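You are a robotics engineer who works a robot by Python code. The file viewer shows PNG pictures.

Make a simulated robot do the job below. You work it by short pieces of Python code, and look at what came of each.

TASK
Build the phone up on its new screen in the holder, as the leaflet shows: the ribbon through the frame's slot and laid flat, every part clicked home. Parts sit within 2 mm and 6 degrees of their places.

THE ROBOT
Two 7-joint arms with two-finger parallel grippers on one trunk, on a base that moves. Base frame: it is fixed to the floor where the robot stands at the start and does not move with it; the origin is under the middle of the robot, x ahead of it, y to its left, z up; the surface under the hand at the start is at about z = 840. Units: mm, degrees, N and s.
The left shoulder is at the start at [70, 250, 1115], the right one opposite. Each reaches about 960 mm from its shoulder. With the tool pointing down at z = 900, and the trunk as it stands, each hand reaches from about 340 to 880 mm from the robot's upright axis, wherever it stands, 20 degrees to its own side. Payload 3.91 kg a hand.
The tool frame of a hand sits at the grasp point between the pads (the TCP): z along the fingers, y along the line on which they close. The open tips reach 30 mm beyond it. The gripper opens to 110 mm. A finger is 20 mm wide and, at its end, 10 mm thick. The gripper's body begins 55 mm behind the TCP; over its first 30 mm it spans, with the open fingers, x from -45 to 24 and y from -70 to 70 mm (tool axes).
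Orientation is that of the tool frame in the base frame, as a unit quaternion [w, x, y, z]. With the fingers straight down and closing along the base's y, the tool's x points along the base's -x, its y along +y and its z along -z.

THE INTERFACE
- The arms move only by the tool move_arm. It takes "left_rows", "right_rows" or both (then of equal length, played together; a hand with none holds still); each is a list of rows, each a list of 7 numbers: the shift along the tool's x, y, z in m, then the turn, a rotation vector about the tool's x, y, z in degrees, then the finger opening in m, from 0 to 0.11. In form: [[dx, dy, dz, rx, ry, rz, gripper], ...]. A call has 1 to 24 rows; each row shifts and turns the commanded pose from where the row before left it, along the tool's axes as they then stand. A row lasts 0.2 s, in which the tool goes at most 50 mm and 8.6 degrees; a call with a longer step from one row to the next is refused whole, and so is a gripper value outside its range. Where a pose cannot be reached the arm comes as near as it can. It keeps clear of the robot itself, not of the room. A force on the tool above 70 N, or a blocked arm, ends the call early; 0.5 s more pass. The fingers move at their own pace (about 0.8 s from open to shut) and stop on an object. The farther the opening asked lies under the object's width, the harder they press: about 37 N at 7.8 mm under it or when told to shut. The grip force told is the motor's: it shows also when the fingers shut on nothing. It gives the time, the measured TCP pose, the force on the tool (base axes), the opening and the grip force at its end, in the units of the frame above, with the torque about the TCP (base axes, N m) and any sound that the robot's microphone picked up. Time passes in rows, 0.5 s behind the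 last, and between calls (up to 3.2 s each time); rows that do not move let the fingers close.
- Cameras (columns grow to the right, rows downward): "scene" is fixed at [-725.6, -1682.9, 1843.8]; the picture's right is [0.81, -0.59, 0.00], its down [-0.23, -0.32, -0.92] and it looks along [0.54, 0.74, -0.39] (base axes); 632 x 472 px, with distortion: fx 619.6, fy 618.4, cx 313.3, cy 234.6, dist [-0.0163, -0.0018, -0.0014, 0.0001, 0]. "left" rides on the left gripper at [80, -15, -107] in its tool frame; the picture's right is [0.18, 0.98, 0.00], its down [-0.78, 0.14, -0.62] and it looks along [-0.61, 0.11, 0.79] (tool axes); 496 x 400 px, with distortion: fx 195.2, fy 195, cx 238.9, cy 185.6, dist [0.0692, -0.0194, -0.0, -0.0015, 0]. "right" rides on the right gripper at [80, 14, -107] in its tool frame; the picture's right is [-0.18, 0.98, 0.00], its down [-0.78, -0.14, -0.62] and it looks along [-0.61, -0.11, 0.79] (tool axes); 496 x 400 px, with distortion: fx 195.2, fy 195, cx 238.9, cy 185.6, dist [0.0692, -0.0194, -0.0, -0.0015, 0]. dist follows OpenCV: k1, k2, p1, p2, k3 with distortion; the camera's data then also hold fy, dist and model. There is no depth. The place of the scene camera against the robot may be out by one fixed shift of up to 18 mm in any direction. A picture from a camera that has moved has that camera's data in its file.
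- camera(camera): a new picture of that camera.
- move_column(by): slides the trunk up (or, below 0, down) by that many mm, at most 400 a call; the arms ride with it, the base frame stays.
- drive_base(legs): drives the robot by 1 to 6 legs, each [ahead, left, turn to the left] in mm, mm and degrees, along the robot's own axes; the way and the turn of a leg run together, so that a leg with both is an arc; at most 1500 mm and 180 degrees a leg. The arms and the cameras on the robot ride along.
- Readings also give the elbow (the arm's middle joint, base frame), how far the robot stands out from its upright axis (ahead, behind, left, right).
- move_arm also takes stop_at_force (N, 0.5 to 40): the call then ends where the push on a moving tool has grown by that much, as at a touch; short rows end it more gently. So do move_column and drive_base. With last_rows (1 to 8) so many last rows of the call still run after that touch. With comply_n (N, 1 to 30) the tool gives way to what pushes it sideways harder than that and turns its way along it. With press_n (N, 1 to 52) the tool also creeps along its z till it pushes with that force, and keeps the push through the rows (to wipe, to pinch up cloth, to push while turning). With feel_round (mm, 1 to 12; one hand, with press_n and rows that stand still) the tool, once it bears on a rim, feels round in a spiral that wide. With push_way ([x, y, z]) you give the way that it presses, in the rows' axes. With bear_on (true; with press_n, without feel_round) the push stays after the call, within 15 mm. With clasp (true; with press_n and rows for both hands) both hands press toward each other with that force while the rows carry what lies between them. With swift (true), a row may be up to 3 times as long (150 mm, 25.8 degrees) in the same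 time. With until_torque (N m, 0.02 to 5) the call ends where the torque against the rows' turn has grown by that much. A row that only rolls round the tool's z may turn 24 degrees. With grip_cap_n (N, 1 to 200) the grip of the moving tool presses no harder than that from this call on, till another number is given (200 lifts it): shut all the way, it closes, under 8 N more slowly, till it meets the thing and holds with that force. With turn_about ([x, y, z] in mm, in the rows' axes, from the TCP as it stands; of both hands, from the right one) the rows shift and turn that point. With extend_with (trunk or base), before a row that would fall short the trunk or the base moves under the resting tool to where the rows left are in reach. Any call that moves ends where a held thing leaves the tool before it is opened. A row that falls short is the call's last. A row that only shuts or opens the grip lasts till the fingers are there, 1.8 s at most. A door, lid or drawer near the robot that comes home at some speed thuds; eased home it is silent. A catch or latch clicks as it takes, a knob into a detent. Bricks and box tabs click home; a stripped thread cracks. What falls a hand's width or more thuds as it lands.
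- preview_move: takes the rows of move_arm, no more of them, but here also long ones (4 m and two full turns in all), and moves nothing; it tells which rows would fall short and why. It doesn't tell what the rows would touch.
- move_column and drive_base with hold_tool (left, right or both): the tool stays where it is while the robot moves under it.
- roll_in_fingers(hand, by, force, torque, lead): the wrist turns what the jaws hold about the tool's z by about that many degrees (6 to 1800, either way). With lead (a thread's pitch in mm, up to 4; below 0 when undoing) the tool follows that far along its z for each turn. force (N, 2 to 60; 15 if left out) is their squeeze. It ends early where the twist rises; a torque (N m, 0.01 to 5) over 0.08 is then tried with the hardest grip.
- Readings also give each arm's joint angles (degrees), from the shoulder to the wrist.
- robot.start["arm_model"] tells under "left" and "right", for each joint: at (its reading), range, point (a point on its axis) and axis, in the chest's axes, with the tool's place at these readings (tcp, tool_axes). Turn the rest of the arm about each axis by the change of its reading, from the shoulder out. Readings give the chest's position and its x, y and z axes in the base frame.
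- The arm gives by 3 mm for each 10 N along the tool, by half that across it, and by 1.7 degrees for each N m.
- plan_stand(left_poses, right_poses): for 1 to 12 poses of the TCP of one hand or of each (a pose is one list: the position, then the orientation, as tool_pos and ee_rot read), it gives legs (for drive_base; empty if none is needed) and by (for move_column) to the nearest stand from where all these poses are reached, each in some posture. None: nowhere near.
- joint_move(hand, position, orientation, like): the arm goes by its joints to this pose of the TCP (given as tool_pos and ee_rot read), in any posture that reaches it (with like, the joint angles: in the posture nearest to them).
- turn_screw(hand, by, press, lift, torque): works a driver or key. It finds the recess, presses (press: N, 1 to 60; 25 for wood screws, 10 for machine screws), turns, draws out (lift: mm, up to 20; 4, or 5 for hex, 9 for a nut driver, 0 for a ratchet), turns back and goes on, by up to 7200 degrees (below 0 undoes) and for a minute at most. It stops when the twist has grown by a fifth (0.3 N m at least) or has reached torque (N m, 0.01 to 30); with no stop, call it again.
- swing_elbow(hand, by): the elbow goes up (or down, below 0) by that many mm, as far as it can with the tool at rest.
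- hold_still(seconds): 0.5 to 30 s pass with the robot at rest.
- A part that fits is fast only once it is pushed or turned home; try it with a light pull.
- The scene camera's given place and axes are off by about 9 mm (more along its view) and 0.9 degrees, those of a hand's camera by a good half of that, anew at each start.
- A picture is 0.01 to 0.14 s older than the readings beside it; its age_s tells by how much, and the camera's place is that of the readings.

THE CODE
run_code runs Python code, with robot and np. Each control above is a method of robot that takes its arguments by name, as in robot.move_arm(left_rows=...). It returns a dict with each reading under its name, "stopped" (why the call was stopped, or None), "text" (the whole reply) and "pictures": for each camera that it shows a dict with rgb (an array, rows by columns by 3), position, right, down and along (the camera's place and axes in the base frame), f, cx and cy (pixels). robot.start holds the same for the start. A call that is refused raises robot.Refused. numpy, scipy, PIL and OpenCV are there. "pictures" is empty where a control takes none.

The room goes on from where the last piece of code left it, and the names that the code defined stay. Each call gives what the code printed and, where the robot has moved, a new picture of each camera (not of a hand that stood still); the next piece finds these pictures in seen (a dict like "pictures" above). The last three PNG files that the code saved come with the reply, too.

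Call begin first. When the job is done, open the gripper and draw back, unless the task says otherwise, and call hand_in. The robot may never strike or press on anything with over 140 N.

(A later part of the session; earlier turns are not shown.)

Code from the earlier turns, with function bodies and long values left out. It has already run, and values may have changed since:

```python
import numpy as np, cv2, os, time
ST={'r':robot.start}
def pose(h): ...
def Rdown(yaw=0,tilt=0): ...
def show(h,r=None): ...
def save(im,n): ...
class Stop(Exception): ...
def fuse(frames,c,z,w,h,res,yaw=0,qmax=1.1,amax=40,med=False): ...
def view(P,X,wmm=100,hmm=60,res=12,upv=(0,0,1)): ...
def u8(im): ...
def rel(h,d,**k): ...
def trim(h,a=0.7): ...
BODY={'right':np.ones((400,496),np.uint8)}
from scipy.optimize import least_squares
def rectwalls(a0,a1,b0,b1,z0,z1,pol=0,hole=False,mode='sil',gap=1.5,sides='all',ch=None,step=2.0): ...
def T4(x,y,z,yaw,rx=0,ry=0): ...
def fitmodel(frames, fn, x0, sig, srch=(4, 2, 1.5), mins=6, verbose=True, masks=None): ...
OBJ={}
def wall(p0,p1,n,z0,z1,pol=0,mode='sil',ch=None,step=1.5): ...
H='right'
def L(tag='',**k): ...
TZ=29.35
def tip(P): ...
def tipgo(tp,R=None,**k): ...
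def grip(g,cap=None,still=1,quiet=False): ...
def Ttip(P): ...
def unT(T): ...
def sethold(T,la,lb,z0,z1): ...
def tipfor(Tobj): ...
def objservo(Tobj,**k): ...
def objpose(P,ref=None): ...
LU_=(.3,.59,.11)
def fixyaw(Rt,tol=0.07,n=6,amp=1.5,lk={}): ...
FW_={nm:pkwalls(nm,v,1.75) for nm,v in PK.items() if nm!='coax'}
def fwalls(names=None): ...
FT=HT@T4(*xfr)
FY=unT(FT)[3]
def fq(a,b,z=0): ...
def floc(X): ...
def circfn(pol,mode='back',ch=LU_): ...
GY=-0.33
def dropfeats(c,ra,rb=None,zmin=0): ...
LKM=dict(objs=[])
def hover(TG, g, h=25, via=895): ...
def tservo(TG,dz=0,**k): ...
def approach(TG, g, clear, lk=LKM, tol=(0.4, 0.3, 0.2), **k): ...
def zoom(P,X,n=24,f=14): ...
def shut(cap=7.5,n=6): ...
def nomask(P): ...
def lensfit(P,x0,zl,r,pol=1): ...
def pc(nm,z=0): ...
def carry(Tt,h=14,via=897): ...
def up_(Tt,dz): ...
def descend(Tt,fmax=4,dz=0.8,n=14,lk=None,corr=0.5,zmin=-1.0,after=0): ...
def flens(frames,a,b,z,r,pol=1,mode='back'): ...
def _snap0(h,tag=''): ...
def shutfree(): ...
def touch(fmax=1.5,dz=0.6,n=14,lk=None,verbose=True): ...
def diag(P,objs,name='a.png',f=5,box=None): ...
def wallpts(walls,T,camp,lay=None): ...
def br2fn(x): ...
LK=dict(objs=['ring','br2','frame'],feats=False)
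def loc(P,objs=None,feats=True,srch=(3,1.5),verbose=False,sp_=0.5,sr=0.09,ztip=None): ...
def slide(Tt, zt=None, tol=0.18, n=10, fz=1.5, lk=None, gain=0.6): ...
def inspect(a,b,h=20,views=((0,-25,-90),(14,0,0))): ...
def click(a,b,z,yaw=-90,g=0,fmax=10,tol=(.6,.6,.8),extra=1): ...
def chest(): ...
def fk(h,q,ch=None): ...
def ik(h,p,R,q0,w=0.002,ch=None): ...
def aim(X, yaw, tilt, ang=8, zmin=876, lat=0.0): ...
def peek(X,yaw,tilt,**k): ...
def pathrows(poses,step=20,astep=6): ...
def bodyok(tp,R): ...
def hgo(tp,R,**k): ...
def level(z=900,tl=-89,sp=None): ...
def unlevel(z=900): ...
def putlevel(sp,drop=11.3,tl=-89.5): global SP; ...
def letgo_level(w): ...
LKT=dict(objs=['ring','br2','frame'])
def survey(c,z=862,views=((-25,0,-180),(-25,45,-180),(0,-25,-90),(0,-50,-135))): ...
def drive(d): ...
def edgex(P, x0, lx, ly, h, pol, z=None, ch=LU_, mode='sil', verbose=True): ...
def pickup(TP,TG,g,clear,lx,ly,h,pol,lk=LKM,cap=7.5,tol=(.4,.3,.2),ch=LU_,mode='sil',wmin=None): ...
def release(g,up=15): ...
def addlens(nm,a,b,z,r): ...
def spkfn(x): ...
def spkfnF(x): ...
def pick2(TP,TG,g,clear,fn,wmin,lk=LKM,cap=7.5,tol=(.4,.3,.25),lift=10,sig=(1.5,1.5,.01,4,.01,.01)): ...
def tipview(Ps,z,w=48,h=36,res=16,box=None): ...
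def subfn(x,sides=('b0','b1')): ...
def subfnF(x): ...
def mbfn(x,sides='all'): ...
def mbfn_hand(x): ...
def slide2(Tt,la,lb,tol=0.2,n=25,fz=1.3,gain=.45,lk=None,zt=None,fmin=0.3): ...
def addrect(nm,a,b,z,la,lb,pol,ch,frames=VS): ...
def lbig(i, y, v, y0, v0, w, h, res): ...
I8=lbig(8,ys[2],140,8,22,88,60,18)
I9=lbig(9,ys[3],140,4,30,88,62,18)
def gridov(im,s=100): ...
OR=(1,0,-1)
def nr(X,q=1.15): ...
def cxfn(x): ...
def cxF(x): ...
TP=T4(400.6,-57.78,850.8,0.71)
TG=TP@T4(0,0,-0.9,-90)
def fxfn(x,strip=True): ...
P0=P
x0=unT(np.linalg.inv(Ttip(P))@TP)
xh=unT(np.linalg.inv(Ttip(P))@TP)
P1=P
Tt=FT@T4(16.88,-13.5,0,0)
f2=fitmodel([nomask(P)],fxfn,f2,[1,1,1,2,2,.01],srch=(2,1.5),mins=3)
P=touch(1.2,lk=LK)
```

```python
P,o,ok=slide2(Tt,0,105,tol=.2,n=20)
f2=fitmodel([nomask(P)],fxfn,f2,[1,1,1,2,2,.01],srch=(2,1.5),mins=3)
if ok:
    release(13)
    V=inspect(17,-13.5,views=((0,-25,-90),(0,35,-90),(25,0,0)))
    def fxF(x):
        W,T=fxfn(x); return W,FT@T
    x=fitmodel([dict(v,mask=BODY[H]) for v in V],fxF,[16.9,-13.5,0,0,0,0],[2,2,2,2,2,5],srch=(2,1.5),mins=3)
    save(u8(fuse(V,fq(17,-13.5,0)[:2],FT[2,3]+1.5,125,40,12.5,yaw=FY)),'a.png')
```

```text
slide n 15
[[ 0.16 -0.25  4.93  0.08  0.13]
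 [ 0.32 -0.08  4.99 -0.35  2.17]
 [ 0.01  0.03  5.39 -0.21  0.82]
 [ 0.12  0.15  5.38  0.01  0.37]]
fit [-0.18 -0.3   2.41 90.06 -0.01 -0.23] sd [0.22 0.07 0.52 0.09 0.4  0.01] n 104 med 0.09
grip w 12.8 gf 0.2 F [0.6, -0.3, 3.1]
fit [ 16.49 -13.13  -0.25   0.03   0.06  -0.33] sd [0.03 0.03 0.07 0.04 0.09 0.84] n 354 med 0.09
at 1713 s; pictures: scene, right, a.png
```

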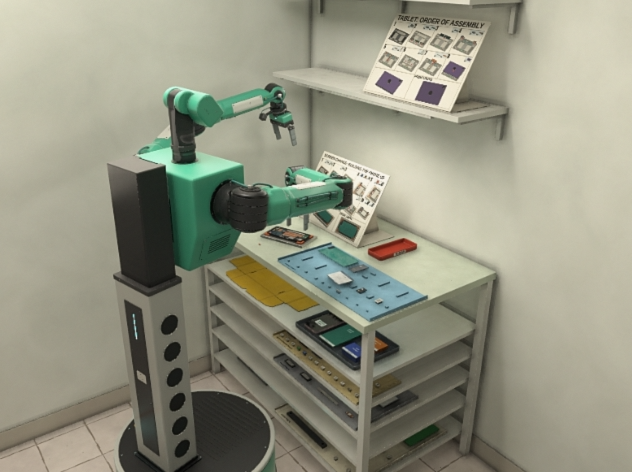

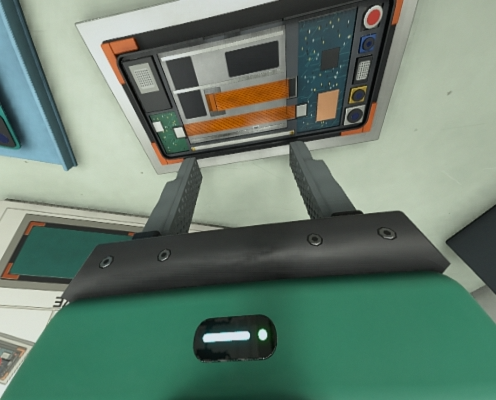

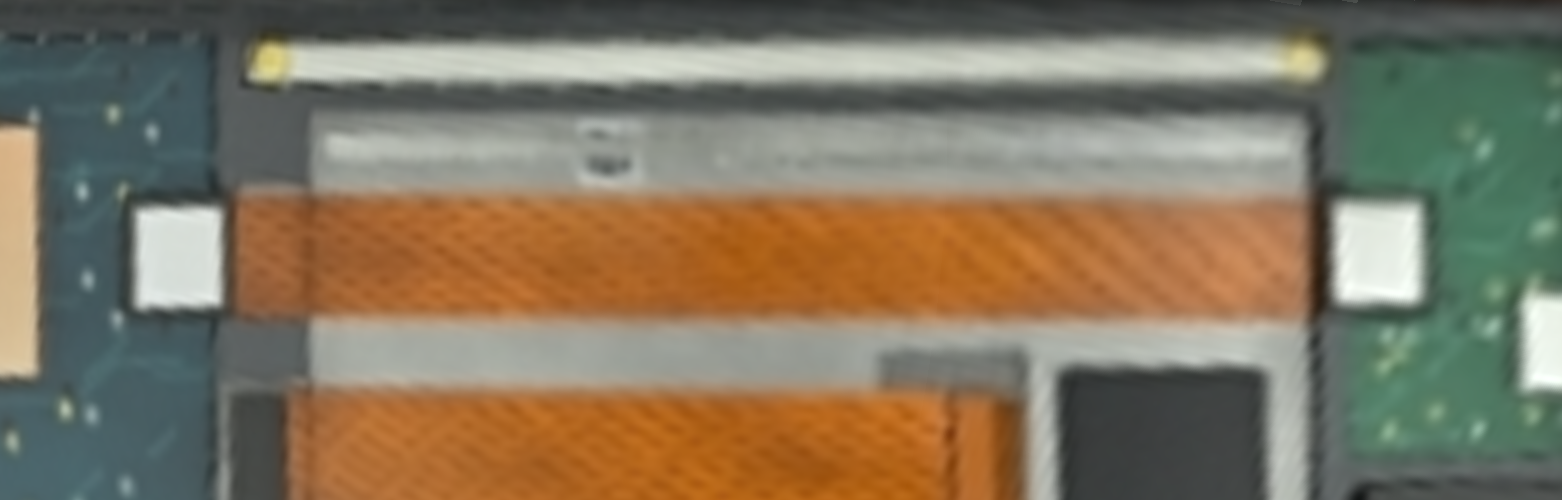

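```python
tipgo(fq(16.9,-13.3,22),Rdown(FY),g=86,low=True,quiet=True,step=20,astep=6); grip(86,still=5)
ok=click(16.7,-13.3,2.2,yaw=0,g=86,fmax=14)
```

```text
grip w 86.2 gf 0.1 F [0.3, -0.8, 0.5]
   [ 17.22 -12.64   6.58] F [-0.37 -0.15  0.19]
   [ 17.23 -12.63   6.58] F [-0.24 -0.09 -0.01]
   [ 17.09 -12.68   5.47] F [-0.02  0.15  0.27]
   [ 16.87 -12.95   3.99] F [-0.24  0.21 -0.25]
   [ 16.84 -12.69   2.95] F [ 0.08 -0.05  0.16]
   >> heard: snap
   [ 17.16 -13.31   2.78] F [ 0.67 -0.5   2.63]
clicked
at 1727 s; pictures: scene, right
```

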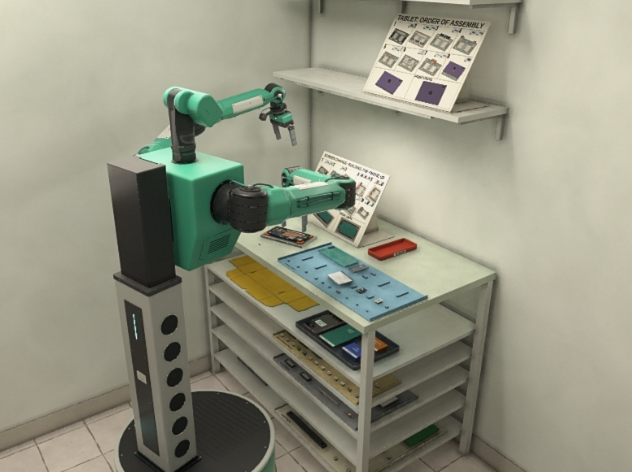

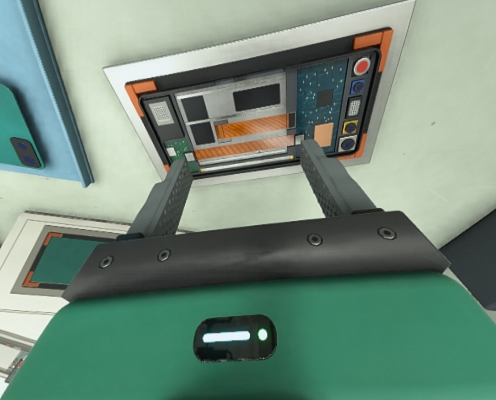

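```python
from scipy import ndimage as ndi
def cen(I,seed,r,fn,thr):
    S=cv2.GaussianBlur(fn(I.astype(np.float32)),(0,0),4); m=S>thr
    yy,xx=np.mgrid[:I.shape[0],:I.shape[1]]; m&=(xx-seed[0])**2+(yy-seed[1])**2<r*r
    lb,n=ndi.label(m); k=lb[seed[1],seed[0]]; m=ndi.binary_fill_holes(lb==k); return np.array([xx[m].mean(),yy[m].mean()]),m
Rr=lambda I:I[...,0]
out=[]
for I,pts in ((I9,dict(cu=((266,347),110,125),usb=((1269,599),50,115),gr=((1147,776),90,105),pl=((1174,531),50,115),sh=((214,526),135,105))),(I8,dict(cu=((286,162),160,145),pl=((506,206),65,140),sh=((207,426),200,125)))):
    C={}; V_=I.copy()
    for k,(s,r,t) in pts.items():
        C[k],m=cen(I,s,r,Rr,t); V_[m^ndi.binary_erosion(m,iterations=2)]=(255,0,255)
    print(C); out.append((C,V_))
X={'cu':(16.85,53,2.6),'usb':(9.3,-75.3,2.6),'gr':(-23,-69,4.9),'pl':(16.9,-61.4,2.4)}
def ortho(q,X):
    s,th,e,u0,v0=q; a,b,z=X; r=a*np.sin(th)-b*np.cos(th); d=a*np.cos(th)+b*np.sin(th); return np.array([u0+s*r,v0-s*(d*np.sin(e)+z*np.cos(e))])
C=out[0][0]; o=least_squares(lambda q:np.concatenate([ortho(q,X[k])-C[k] for k in X]),[8.2,.27,.84,600,500]); print(o.x,o.fun); q9=o.x
print('shield9',least_squares(lambda y:ortho(q9,(*y,2.6))-C['sh'],[0,50]).x)
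C=out[1][0]; X8={'cu':X['cu'],'pl':(16.9,34.4,2.4)}
o=least_squares(lambda y:np.concatenate([ortho([y[0],q9[1],q9[2],y[1],y[2]],X8[k])-C[k] for k in X8]),[12,600,500]); print(o.x,o.fun); y=o.x
print('shield8',least_squares(lambda w:ortho([y[0],q9[1],q9[2],y[1],y[2]],(*w,2.6))-C['sh'],[0,50]).x)
save(np.hstack([out[0][1][200:900,:700],out[1][1][:700,:700]]),'a.png')
```

```text
{'cu': array([267.07, 346.3 ]), 'usb': array([1269.11,  599.46]), 'gr': array([1148.07,  775.83]), 'pl': array([1172.37,  532.49]), 'sh': array([213.23, 522.07])}
{'cu': array([286.8 , 157.94]), 'pl': array([509.13, 204.47]), 'sh': array([203.74, 424.97])}
[  8.2    0.26   0.88 651.21 548.48] [-0.21 -0.34 -1.86  0.88  1.28 -0.45  0.79 -0.09]
shield9 [-11.76  52.16]
[ 12.36 866.34 463.24] [ 0.01 -0.05 -0.01  0.05]
shield8 [-11.97  52.3 ]
at 1727 s; pictures: a.png
```

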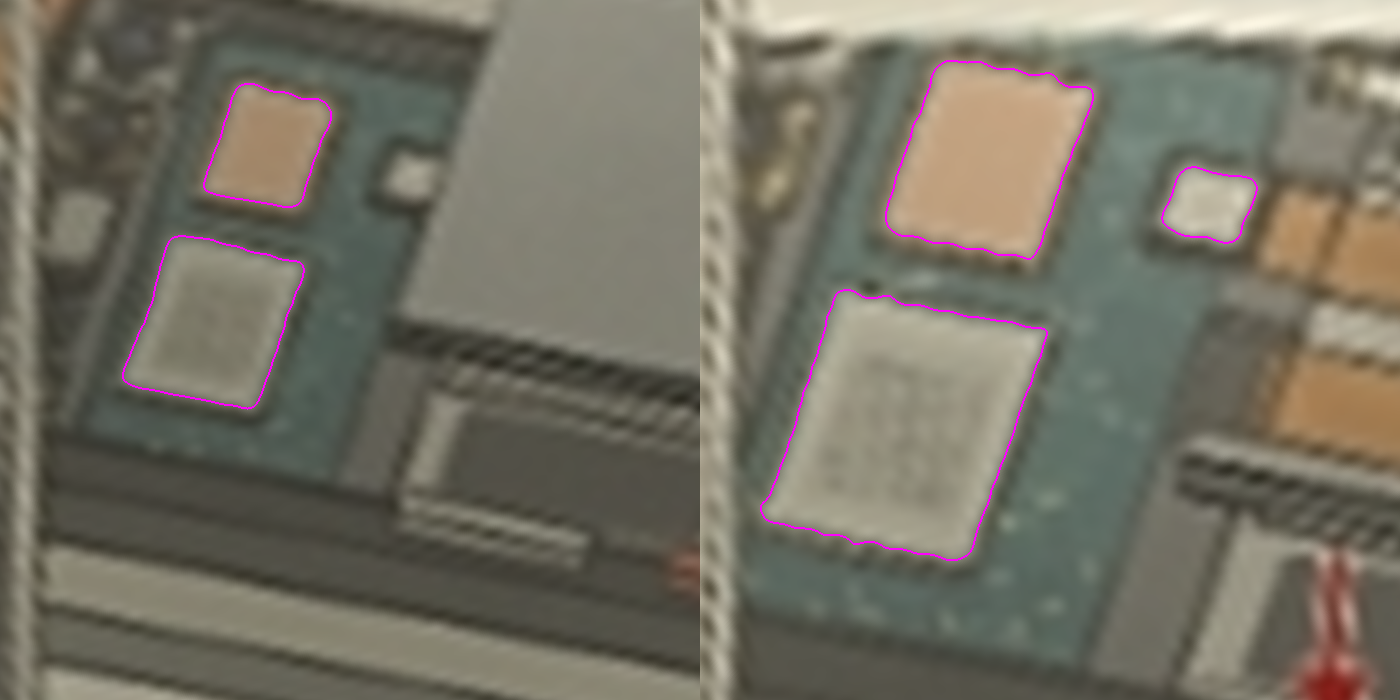

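```python
TP=T4(469.27,-386.6,851.1,0.61); TG=TP@T4(0,0,-0.2,-90)
def shfn(x,sides='all'): return rectwalls(-12.9,12.9,-8.88,8.88,1.35,1.6,pol=-1,gap=1.5,step=1,ch=(1,0,0),sides=sides),T4(*x[:6])
def pick3(TP,TG,g,gpre,clear,fn,wmin,lk=LKM,cap=7.5,tol=(.4,.3,.25),lift=10,sig=(1.5,1.5,.01,4,.01,.01)):
    P=approach(TG,g,clear,lk=lk,tol=tol)
    grip(gpre,cap=cap,still=7); P=L(**lk); P0=P
    x0=unT(np.linalg.inv(Ttip(P))@TP); print('before',x0); f0=fitmodel([nomask(P)],fn,x0,sig,srch=(2,1.5),mins=3)
    shut(cap); w=ST['r'][H+'_gripper_width']
    if w<wmin: raise Stop('missed')
    P=L(**lk); x1=unT(np.linalg.inv(Ttip(P))@TP); print('shut',x1)
    rel(H,[0,0,lift],low=True,step=1.5,quiet=True); P=L(**lk)
    f1=fitmodel([nomask(P)],fn,x1,sig,srch=(2,1.5),mins=3)
    print('bias',f0-x0,'in hand',f1-(f0-x0),'w',ST['r'][H+'_gripper_width'])
    return P0,P,f1-(f0-x0)
dropfeats((469.3,-386.6),15,11,848)
P0,P,xh=pick3(TP,TG,32,28.5,2.2,shfn,23)
save(tipview([P0,P],1.8,box=(18,26)),'a.png')
```

```text
servo n 2 err [-0.09 -0.16  0.01 -0.3   0.02 -0.21] (0, 0, 10, 0.09) F [0.4, 0.4, 0.4]
grip w 30.0 gf 0.1 F [-0.2, 0.4, 0.2]
before [ 0.39 -0.44  0.01 89.68 -0.02  0.13]
fit [ 0.3  -0.41  0.01 89.92 -0.02  0.13] sd [0.06 0.06 0.01 0.41 0.01 0.01] n 76 med 0.1
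shut w 25.5 gf 8.5 F [0.2  0.16 0.45]
shut [-0.44 -0.42 -0.32 89.76 -0.14  0.03]
fit [ 0.16 -0.65 -0.32 89.43 -0.14  0.03] sd [0.06 0.09 0.01 0.51 0.01 0.01] n 76 med 0.22
bias [-0.1   0.03  0.    0.24 -0.   -0.  ] in hand [ 0.26 -0.68 -0.32 89.19 -0.14  0.03] w 25.5
at 1743 s; pictures: scene, right, a.png
```

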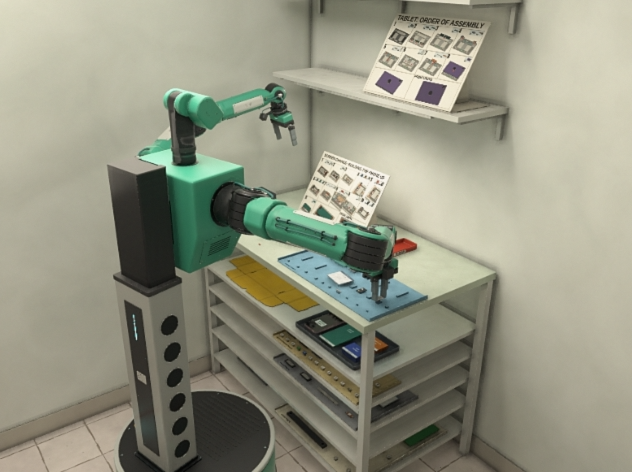

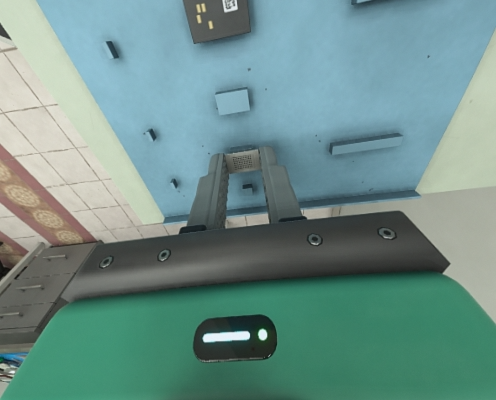

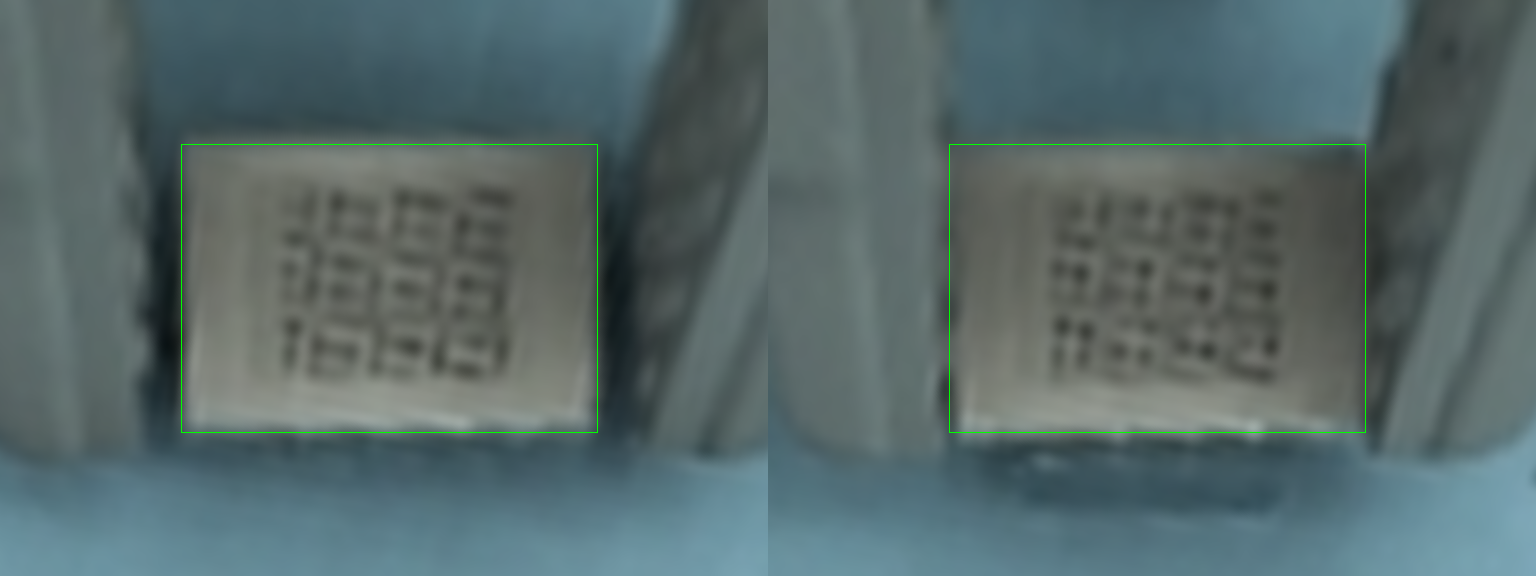

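```python
sethold(T4(0.15,-0.45,-0.2,89.7),26,18,0,1.7)
Tt=FT@T4(-12.0,52.0,1.0,0)
del FW_['chip']; OBJ['frame']=(fwalls(),FT)
carry(Tt,h=10)
P=objservo(up_(Tt,6.5),tol=(.3,.4,.6),lk=LK,gain=.6)
P,o,f=descend(Tt,fmax=1.5,dz=0.7,n=12,corr=.4,zmin=-.5)
print(floc(tip(P)))
save(zoom(P,tip(P),n=40,f=10),'a.png')
```

```text
servo n 9 err [ 0.02  0.29 -0.37 -0.24 -0.02 -0.11] (160, 0.11, 0, 0) F [0.1, -0.6, 0.0]
   [-0.36  0.44  5.61  0.13  0.02 -0.25] F [-0.16 -0.34 -0.24]
   [-0.32 -0.79  4.46  0.11 -0.01 -0.24] F [ 0.01 -0.13  0.16]
   [ 0.01 -0.43  4.46  0.11 -0.   -0.24] F [ 0.21  0.14 -0.31]
   [ 0.3  -0.03  3.58  0.13  0.03 -0.23] F [-0.05 -0.2  -0.09]
   [-0.36  0.73  2.34  0.12  0.02 -0.2 ] F [-0.    0.02 -0.32]
   [-0.28  0.66  2.42  0.11  0.02 -0.2 ] F [0.2  0.45 0.07]
   [-0.16  0.2   1.49  0.12  0.01 -0.23] F [-1.4   0.6   1.48]
   [-0.16  0.24  1.45  0.1  -0.02 -0.25] F [-1.62 -0.47  3.09]
[-11.71  52.4    2.65]
at 1764 s; pictures: scene, right, a.png
```

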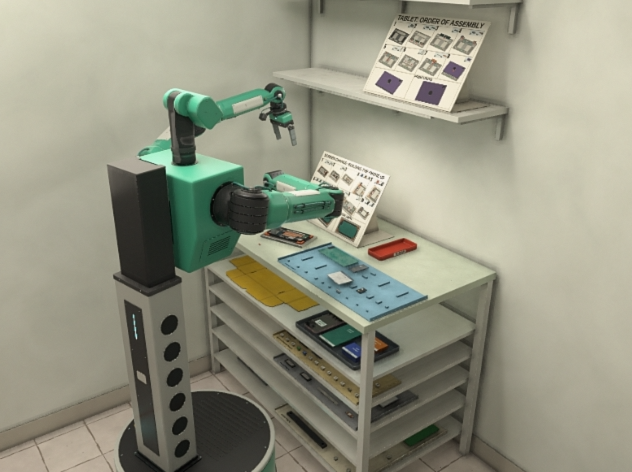

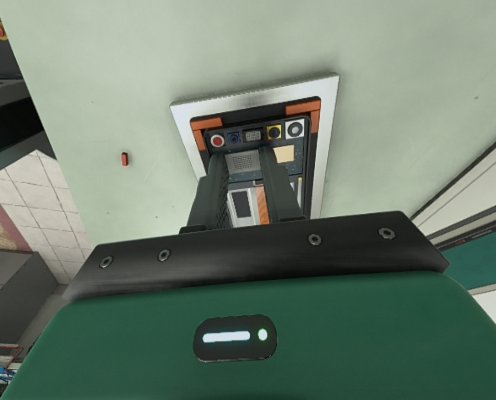

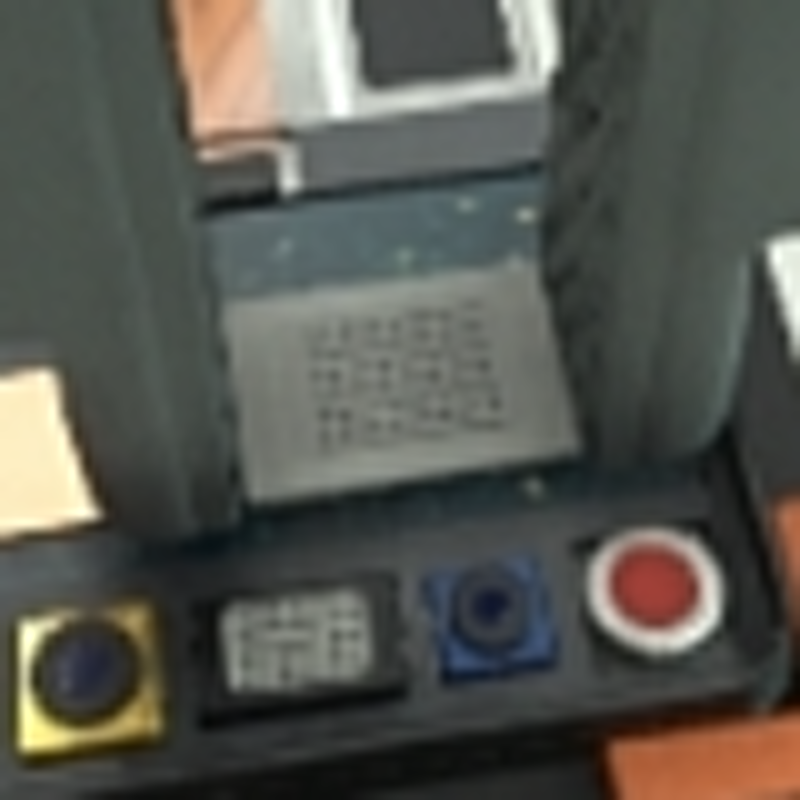

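```python
release(28)
V=inspect(-12,52,views=((0,-25,-90),(20,0,0)))
def shF(x):
    W,T=shfn(x); return W,FT@T
x=fitmodel([dict(v,mask=BODY[H]) for v in V],shF,[-12,52,1,0,0,0],[2,2,2,4,2,2],srch=(2,1.5),mins=3)
save(u8(fuse(V,fq(0,50,0)[:2],FT[2,3]+2.5,60,80,12,yaw=FY)),'a.png')
if np.hypot(x[0]+12.1,x[1]-52)<0.8 and abs(x[3])<2: ok=click(-12,52,2.6,yaw=0,fmax=10)
```

```text
grip w 28.4 gf 0.9 F [1.1, 0.0, 2.9]
fit [-12.39  52.36   1.4    0.84   1.36  -0.62] sd [0.05 0.05 0.15 0.29 0.75 0.65] n 152 med 0.14
   [-12.23  52.46   6.82] F [-0.16  0.24  0.08]
   [-11.66  52.72   5.52] F [ 0.25 -0.19 -0.37]
   [-12.13  52.44   4.4 ] F [0.16 0.45 0.11]
   [-11.69  52.8    3.38] F [-0.08  0.03  0.12]
   [-11.64  52.72   3.43] F [-0.04  0.27 -0.16]
   >> heard: snap
   [-11.86  52.53   3.16] F [-0.09 -0.77  3.4 ]
clicked
at 1787 s; pictures: scene, right, a.png
```

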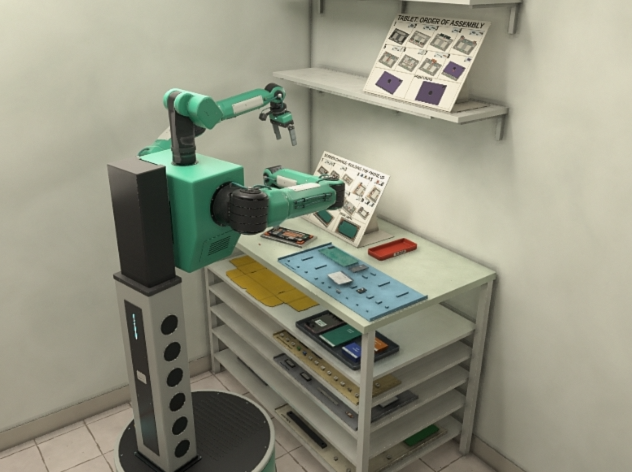

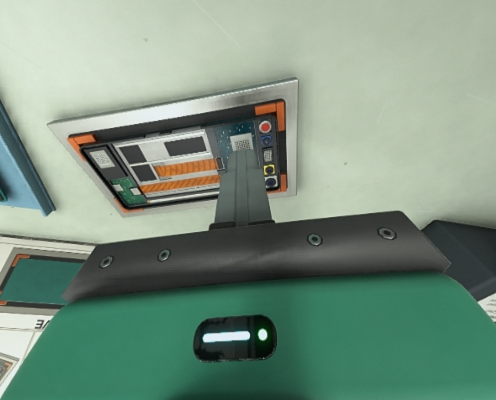

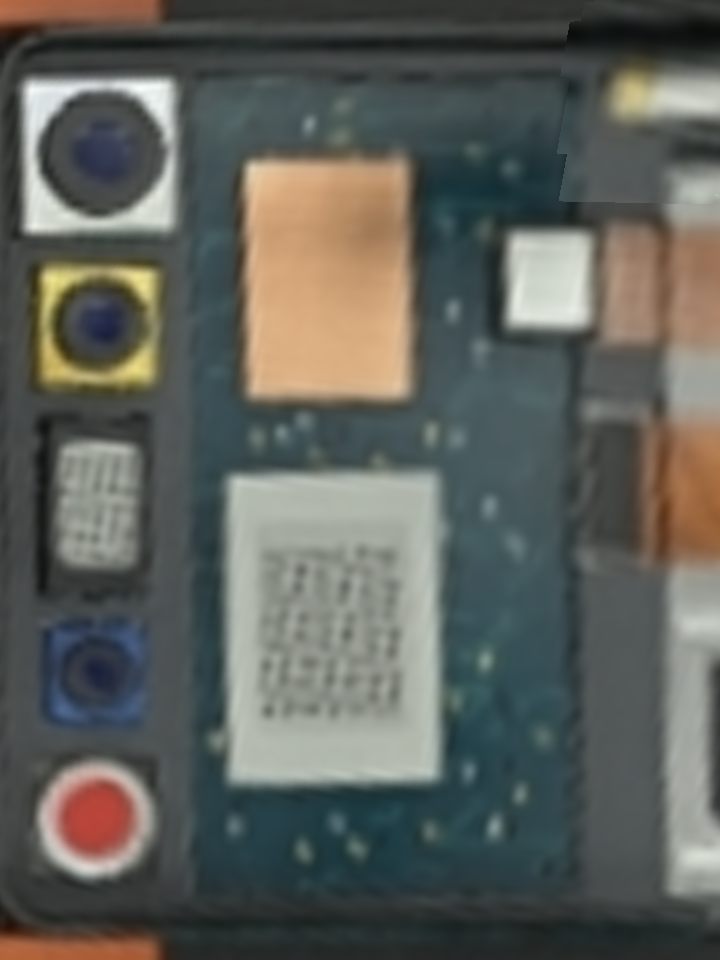

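```python
VN=[]
for a,b,h,yw in ((-20,-4,22,0),(10,-4,22,0),(40,-4,24,0),(-36,-45,22,-90),(-60,-30,22,-135)):
    tipgo(fq(a,b,h),Rdown(FY+yw),g=100,low=True,quiet=True,still=2,step=25,astep=6); VN.append(L('insp',**LK)); print(VN[-1]['q'],VN[-1]['sd'])
trim(H,.5)
save(np.vstack([np.hstack([u8(view(v,fq(-36,-4,3),72,26,11)) for v in VN[i:i+2]]) for i in (0,2)]+[np.hstack([u8(view(VN[4],fq(-36,-4,3),72,26,11))]*2)]),'a.png')
# overlay on the leaflet
im=I9.copy()
def drawbox(im,q,a0,a1,b0,b1,z0,z1,col):
    Pn=lambda *X:tuple(int(round(t)) for t in ortho(q,X))
    for z in (z0,z1):
        pts=[Pn(a0,b0,z),Pn(a1,b0,z),Pn(a1,b1,z),Pn(a0,b1,z)]
        for i in range(4):
            if z==z1 or i==3: cv2.line(im,pts[i],pts[(i+1)%4],col,1)
    for b in (b0,b1): cv2.line(im,Pn(a0,b,z0),Pn(a0,b,z1),col,1)
f=3; imz=cv2.resize(I9[650:860,350:850],None,fx=f,fy=f,interpolation=cv2.INTER_CUBIC); qz=np.r_[q9[0]*f,q9[1],q9[2],(q9[3]-350+.5)*f,(q9[4]-650+.5)*f]
im2=imz.copy()
drawbox(im2,qz,-38,-34.5,-23.95,-11.95,1.8,5.8,(0,255,255)); drawbox(im2,qz,-38,-34.5,-1.95,22.05,1.8,5.8,(0,255,255))
save(np.vstack([imz,im2]),'b.png')
```

```text
(374, 0.1, 0, 0) [0.07 0.07 0.12]
(402, 0.09, 0, 0) [0.05 0.06 0.09]
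(411, 0.11, 0, 0) [0.05 0.06 0.09]
(307, 0.11, 0, 0) [0.06 0.06 0.13]
(296, 0.09, 0, 0) [0.05 0.06 0.12]
at 1796 s; pictures: scene, right, a.png, b.png
```

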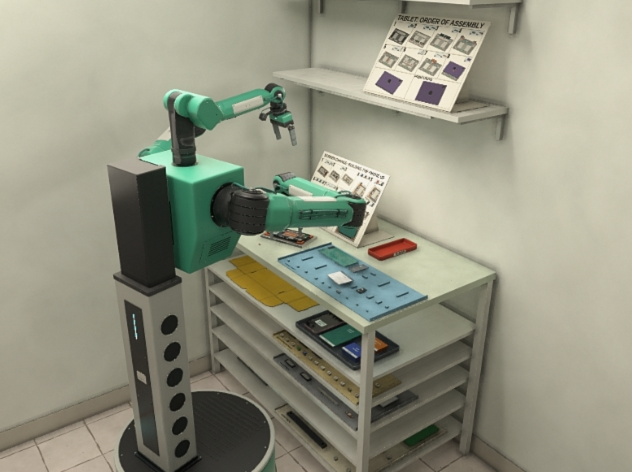

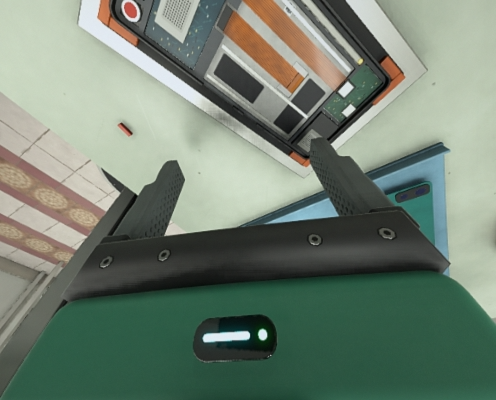

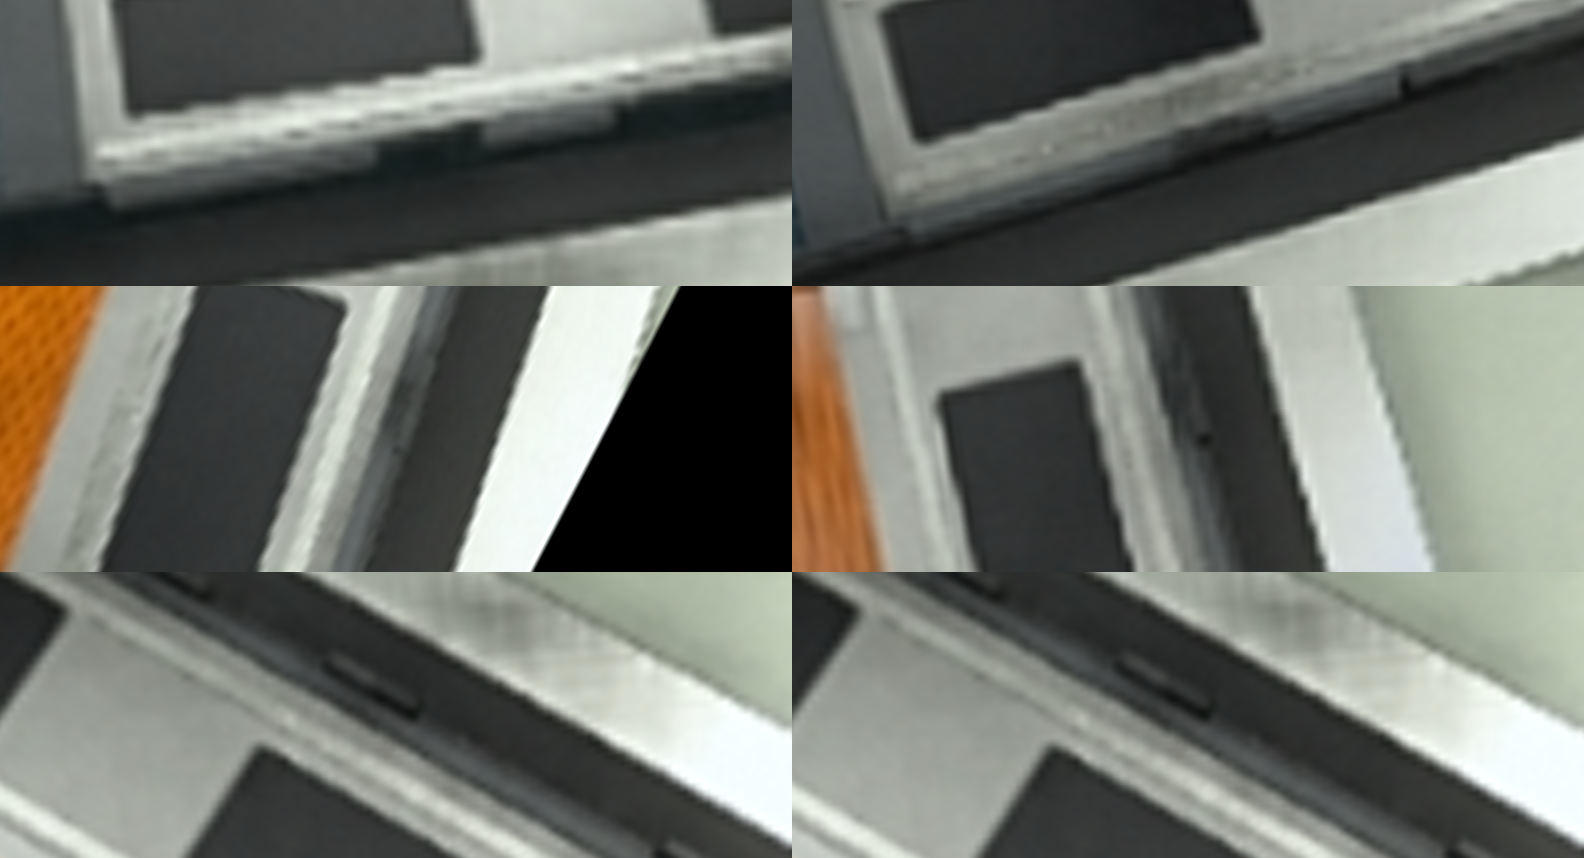

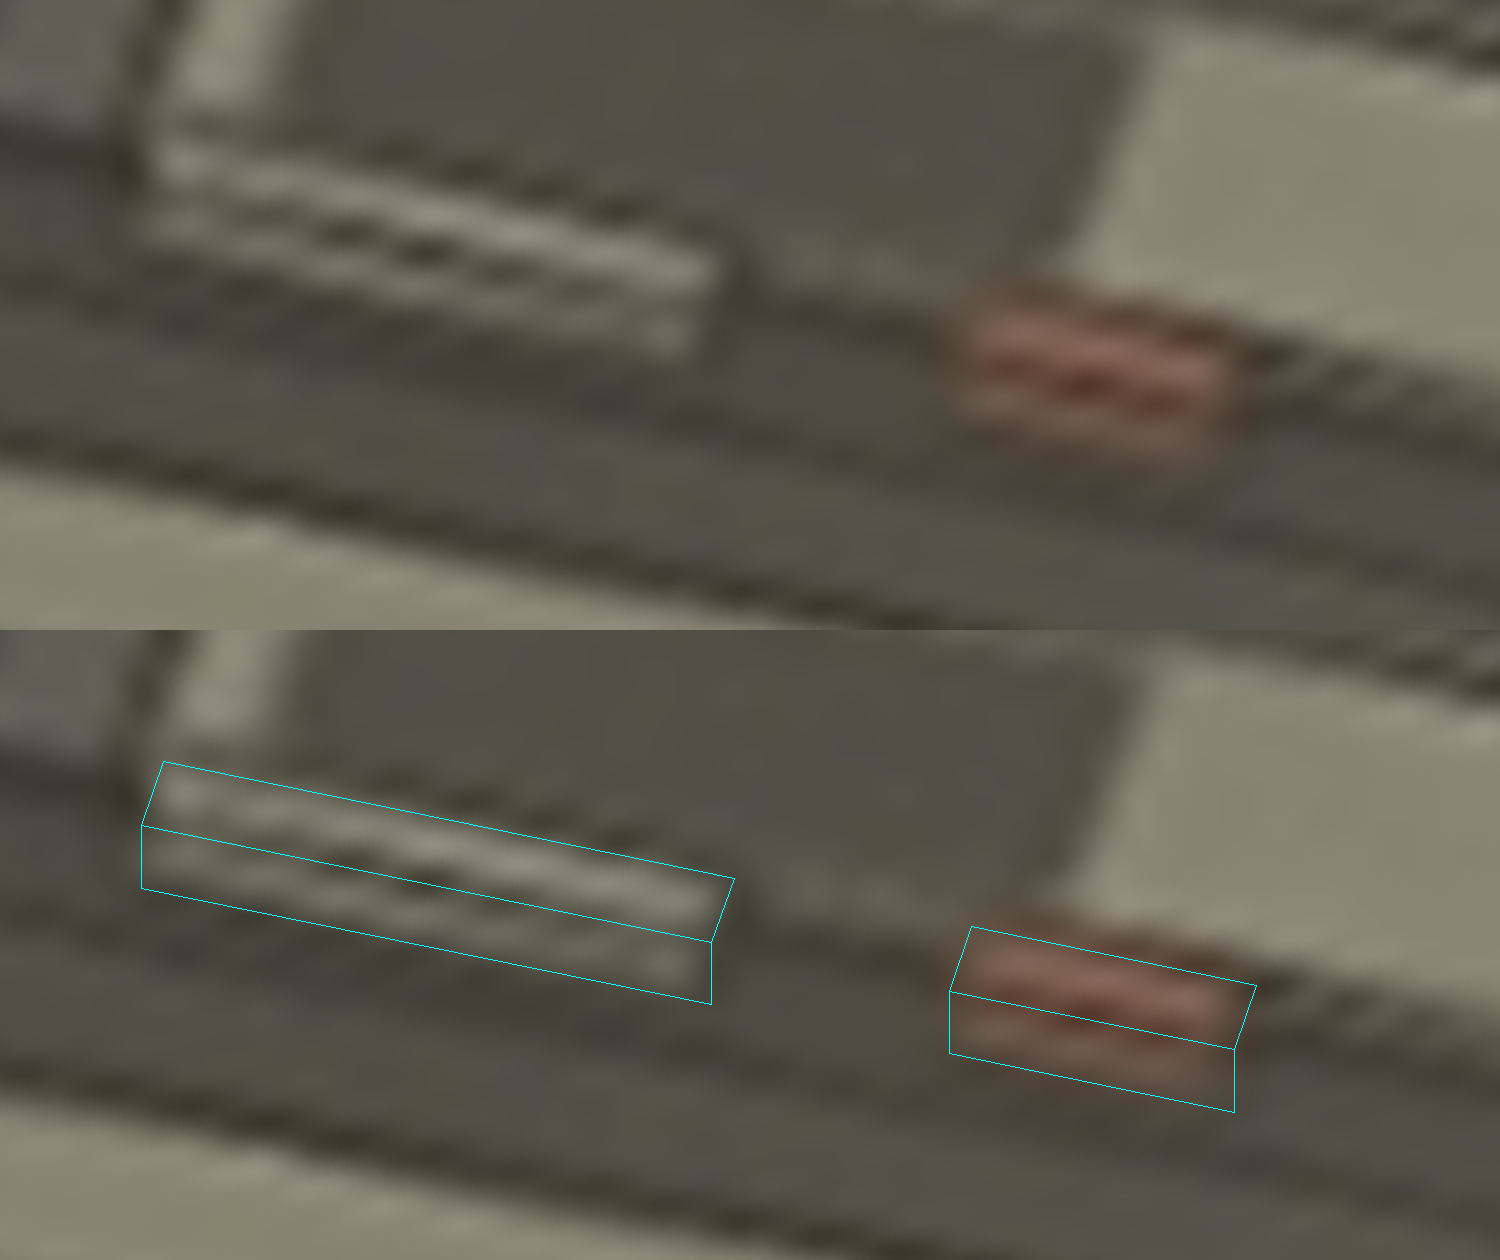

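```python
TP=T4(395.17,227.6,840.3,-2.6); TG=TP@T4(0,0,2.5,0)
def rkfn(x,L_=6.0): return rectwalls(-1.72,1.72,-L_+.05,L_-.05,0.35,3.7,pol=1,gap=.8,step=.6,ch=(0,1,0),sides=('a0','a1')),T4(*x[:6])
hover(TG,18,16); P=L(**LKT); print(P['q'],P['sd'])
P=approach(TG,18,2.0,lk=LKT,tol=(.4,.3,.25)); print(P['q'],P['sd'])
x0=unT(np.linalg.inv(Ttip(P))@TP); print(x0); f0=fitmodel([nomask(P)],rkfn,x0,[1,.01,.01,3,.01,.01],srch=(2,1.5),mins=3)
P0=P; save(tipview([P],1.5,w=30,h=30,res=20,box=(3.5,12)),'a.png')
```

```text
(9, 0.1, 2, 0.12) [0.18 0.23 0.23]
  servo n 8 err [-0.38  0.27 -0.05  0.16  0.07 -0.21] (0, 0, 1, 0.03) F [0.7, -0.6, 0.2]
(0, 0, 1, 0.03) [0.3  0.26 0.38]
[-0.38 -0.05 -2.55 -0.21  0.16  0.07]
fit [-0.26 -0.05 -2.55  0.09  0.16  0.07] sd [0.06 0.01 0.01 1.07 0.01 0.01] n 36 med 0.07
at 1808 s; pictures: scene, right, a.png
```

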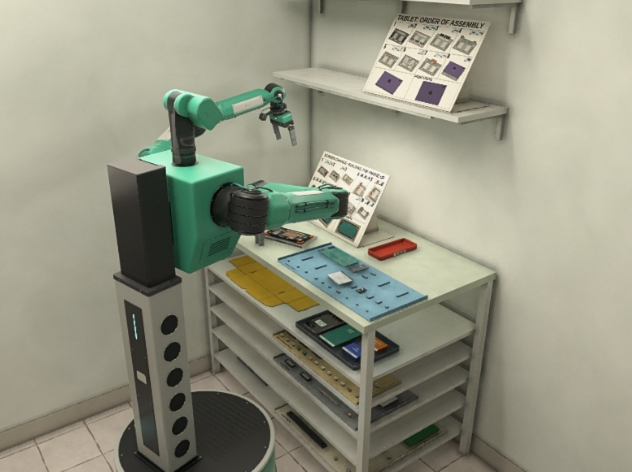

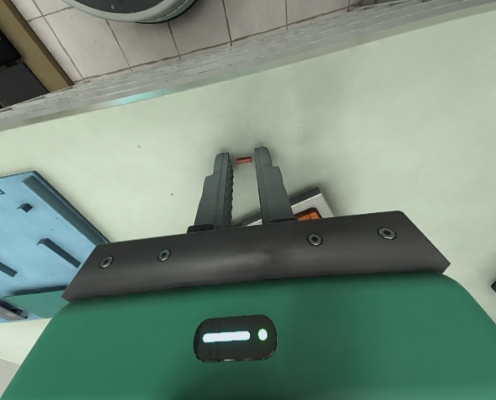

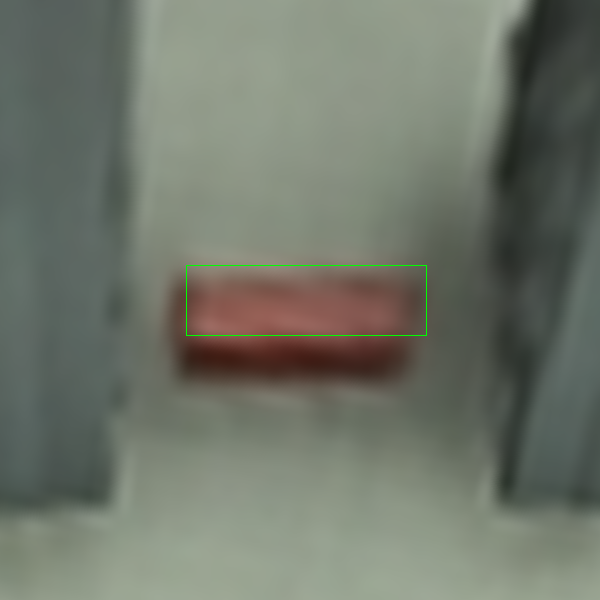

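```python
def mtip(): p,R=pose(H); return p+R[:,2]*TZ
print(mtip(),tip(P))
P=touch(1.0,dz=.5,lk=LKT); zt=mtip()[2]; print('table by readings',zt,mtip())
for k in range(10):
    e=zt+2.4-mtip()[2]
    if abs(e)<0.25 and k>0: break
    rel(H,[0,0,e*0.8],low=True,quiet=True,still=3)
grip(14.5,still=7); print('h',mtip()[2]-zt); P=L(**LKT); P0=P
f0=fitmodel([nomask(P)],rkfn,[0,GY,zt-mtip()[2],0,0,0],[1,.01,.01,3,.01,.01],srch=(2,1.5),mins=3)
if 1.7<mtip()[2]-zt<2.9:
    shut(7.5); hz=mtip()[2]-zt; print('h',hz); P=L(**LKT); P1=P
    rel(H,[0,0,8],low=True,step=1.5,quiet=True); P=L(**LKT); print(ST['r'][H+'_gripper_width'])
    f1=fitmodel([nomask(P)],rkfn,[0,GY,-hz,0,0,0],[1,.01,.01,3,.01,.01],srch=(2,1.5),mins=3)
    save(tipview([P0,P1,P],1.5,w=26,h=26,res=20,box=(3.5,12)),'a.png')
```

```text
[395.8  226.98 842.85] [395.55 227.64 842.85]
touch tip [394.62 228.25 841.24] F [-0.31 -0.92  2.6 ] steps 6 [0.21 0.22 0.27]
table by readings 841.850117332182 [396.06 228.24 841.85]
grip w 15.1 gf 0.1 F [0.5, -0.4, -0.6]
h 1.5001173317129997
fit [-1.2  -0.33 -1.5   1.11 -0.   -0.  ] sd [0.06 0.01 0.01 1.05 0.01 0.01] n 36 med 0.05
at 1825 s; pictures: scene, right
```

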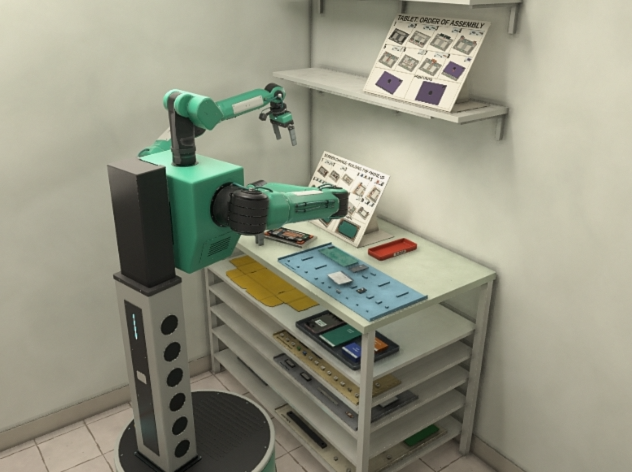

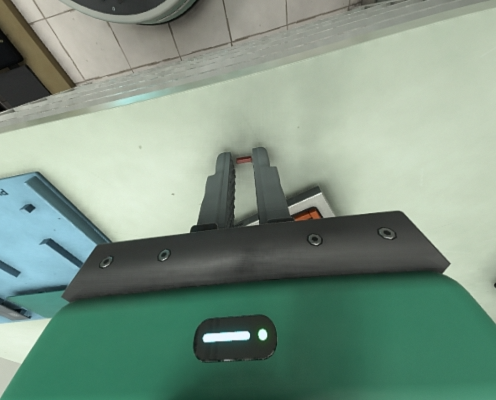

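```python
grip(19,still=3); rel(H,[0,0,10],low=True,step=2,quiet=True); rel(H,[0,0,40],low=True,step=10,quiet=True)
tipgo((402,227.6,895),Rdown(-90),quiet=True,astep=6); tipgo((395.2,227.6,895),Rdown(-182.6),quiet=True,astep=6,still=2); trim(H,.6); show(H); print(ST['r']['right_joint angles'])
TG=TP@T4(0,0,3.0,-180)
hover(TG,19,16); P=L(**LKT); print(P['q'],P['sd'],tip(P))
save(P['rgb'],'a.png')
```

```text
grip w 18.8 gf 0.1 F [-1.0, -0.8, -1.0]
right p [397.8 226.3 925.5] ypr [177.59  -0.34   0.12] F [0.2, 0.7, 0.6] w 18.8 gf 0.0 stop None
[71.3, 2.7, -81.8, 94.8, -108.2, 98.4, 105.9]
(74, 0.21, 4, 0.06) [0.04 0.06 0.14] [394.62 227.09 859.6 ]
at 1837 s; pictures: scene, right, a.png
```

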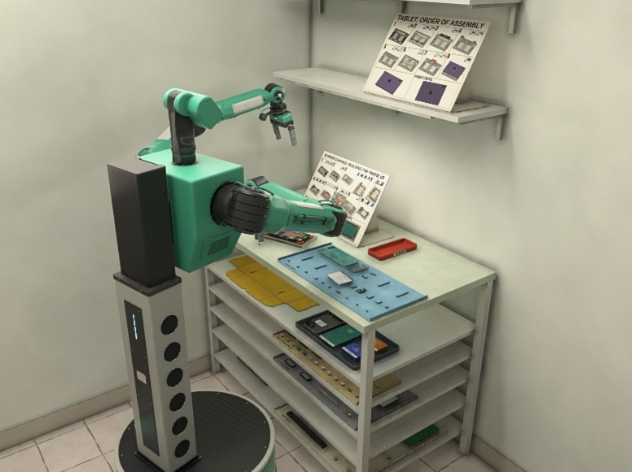

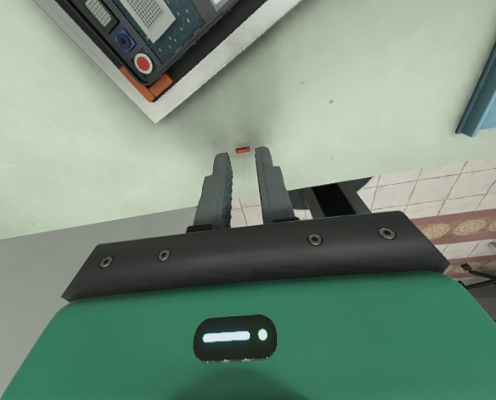

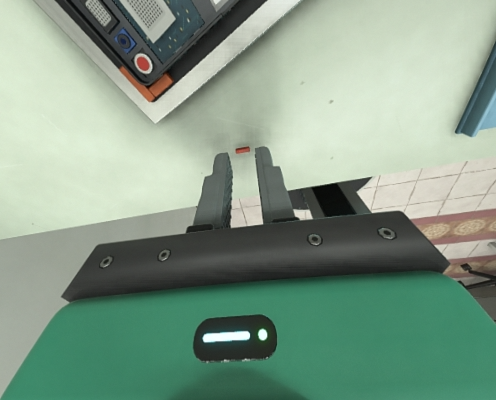

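```python
P=approach(TP@T4(0,0,1.6,-180),19,3.0,lk=LKT,tol=(.4,.4,.4)); print(P['q'],P['sd'])
P=touch(1.0,dz=.5,lk=LKT); zt=tip(P)[2]
TP=T4(395.17,227.6,zt,-2.6); TG=TP@T4(0,0,2.4,-180)
rel(H,[0,0,3],low=True,step=1,quiet=True); grip(14.8,still=7)
P=tservo(TG,tol=(.4,.3,.2),lk=LKT,n=14); P0=P
x0=unT(np.linalg.inv(Ttip(P))@TP); print(x0); f0=fitmodel([nomask(P)],rkfn,x0,[1,.01,.01,3,.01,.01],srch=(2,1.5),mins=3)
shut(7.5); P=L(**LKT); P1=P; xh=unT(np.linalg.inv(Ttip(P))@TP); print('shut',xh)
rel(H,[0,0,8],low=True,step=1.5,quiet=True); P=L(**LKT); print(ST['r'][H+'_gripper_width'])
f1=fitmodel([nomask(P)],rkfn,xh,[1,.01,.01,3,.01,.01],srch=(2,1.5),mins=3)
save(tipview([P0,P1,P],1.5,w=26,h=26,res=20,box=(3.5,12)),'a.png')
```

```text
servo n 2 err [ 0.25 -0.12  0.05  0.12  0.03  0.24] (72, 0.22, 4, 0.05) F [0.0, 0.7, 0.4]
(72, 0.22, 4, 0.05) [0.04 0.05 0.12]
touch tip [395.67 227.82 839.63] F [1.01 1.03 2.03] steps 4 [0.06 0.09 0.16]
grip w 15.0 gf 0.1 F [-0.7, -0.1, 0.2]
  servo n 2 err [ 0.02 -0.06 -0.16  0.05  0.09  0.23] (72, 0.22, 3, 0.05) F [-0.3, -0.2, -0.6]
[   0.02   -0.39   -2.56 -179.77   -0.05   -0.09]
fit [   0.46   -0.39   -2.56 -179.42   -0.05   -0.09] sd [0.06 0.01 0.01 1.07 0.01 0.01] n 36 med 0.06
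shut w 11.4 gf 6.0 F [ 0.1  -0.03 -0.06]
shut [   0.06   -0.2    -2.35 -179.79   -0.24    0.06]
11.4
fit [   0.51   -0.2    -2.35 -179.57   -0.24    0.06] sd [0.07 0.01 0.01 1.16 0.01 0.01] n 36 med 0.11
at 1852 s; pictures: scene, right, a.png
```

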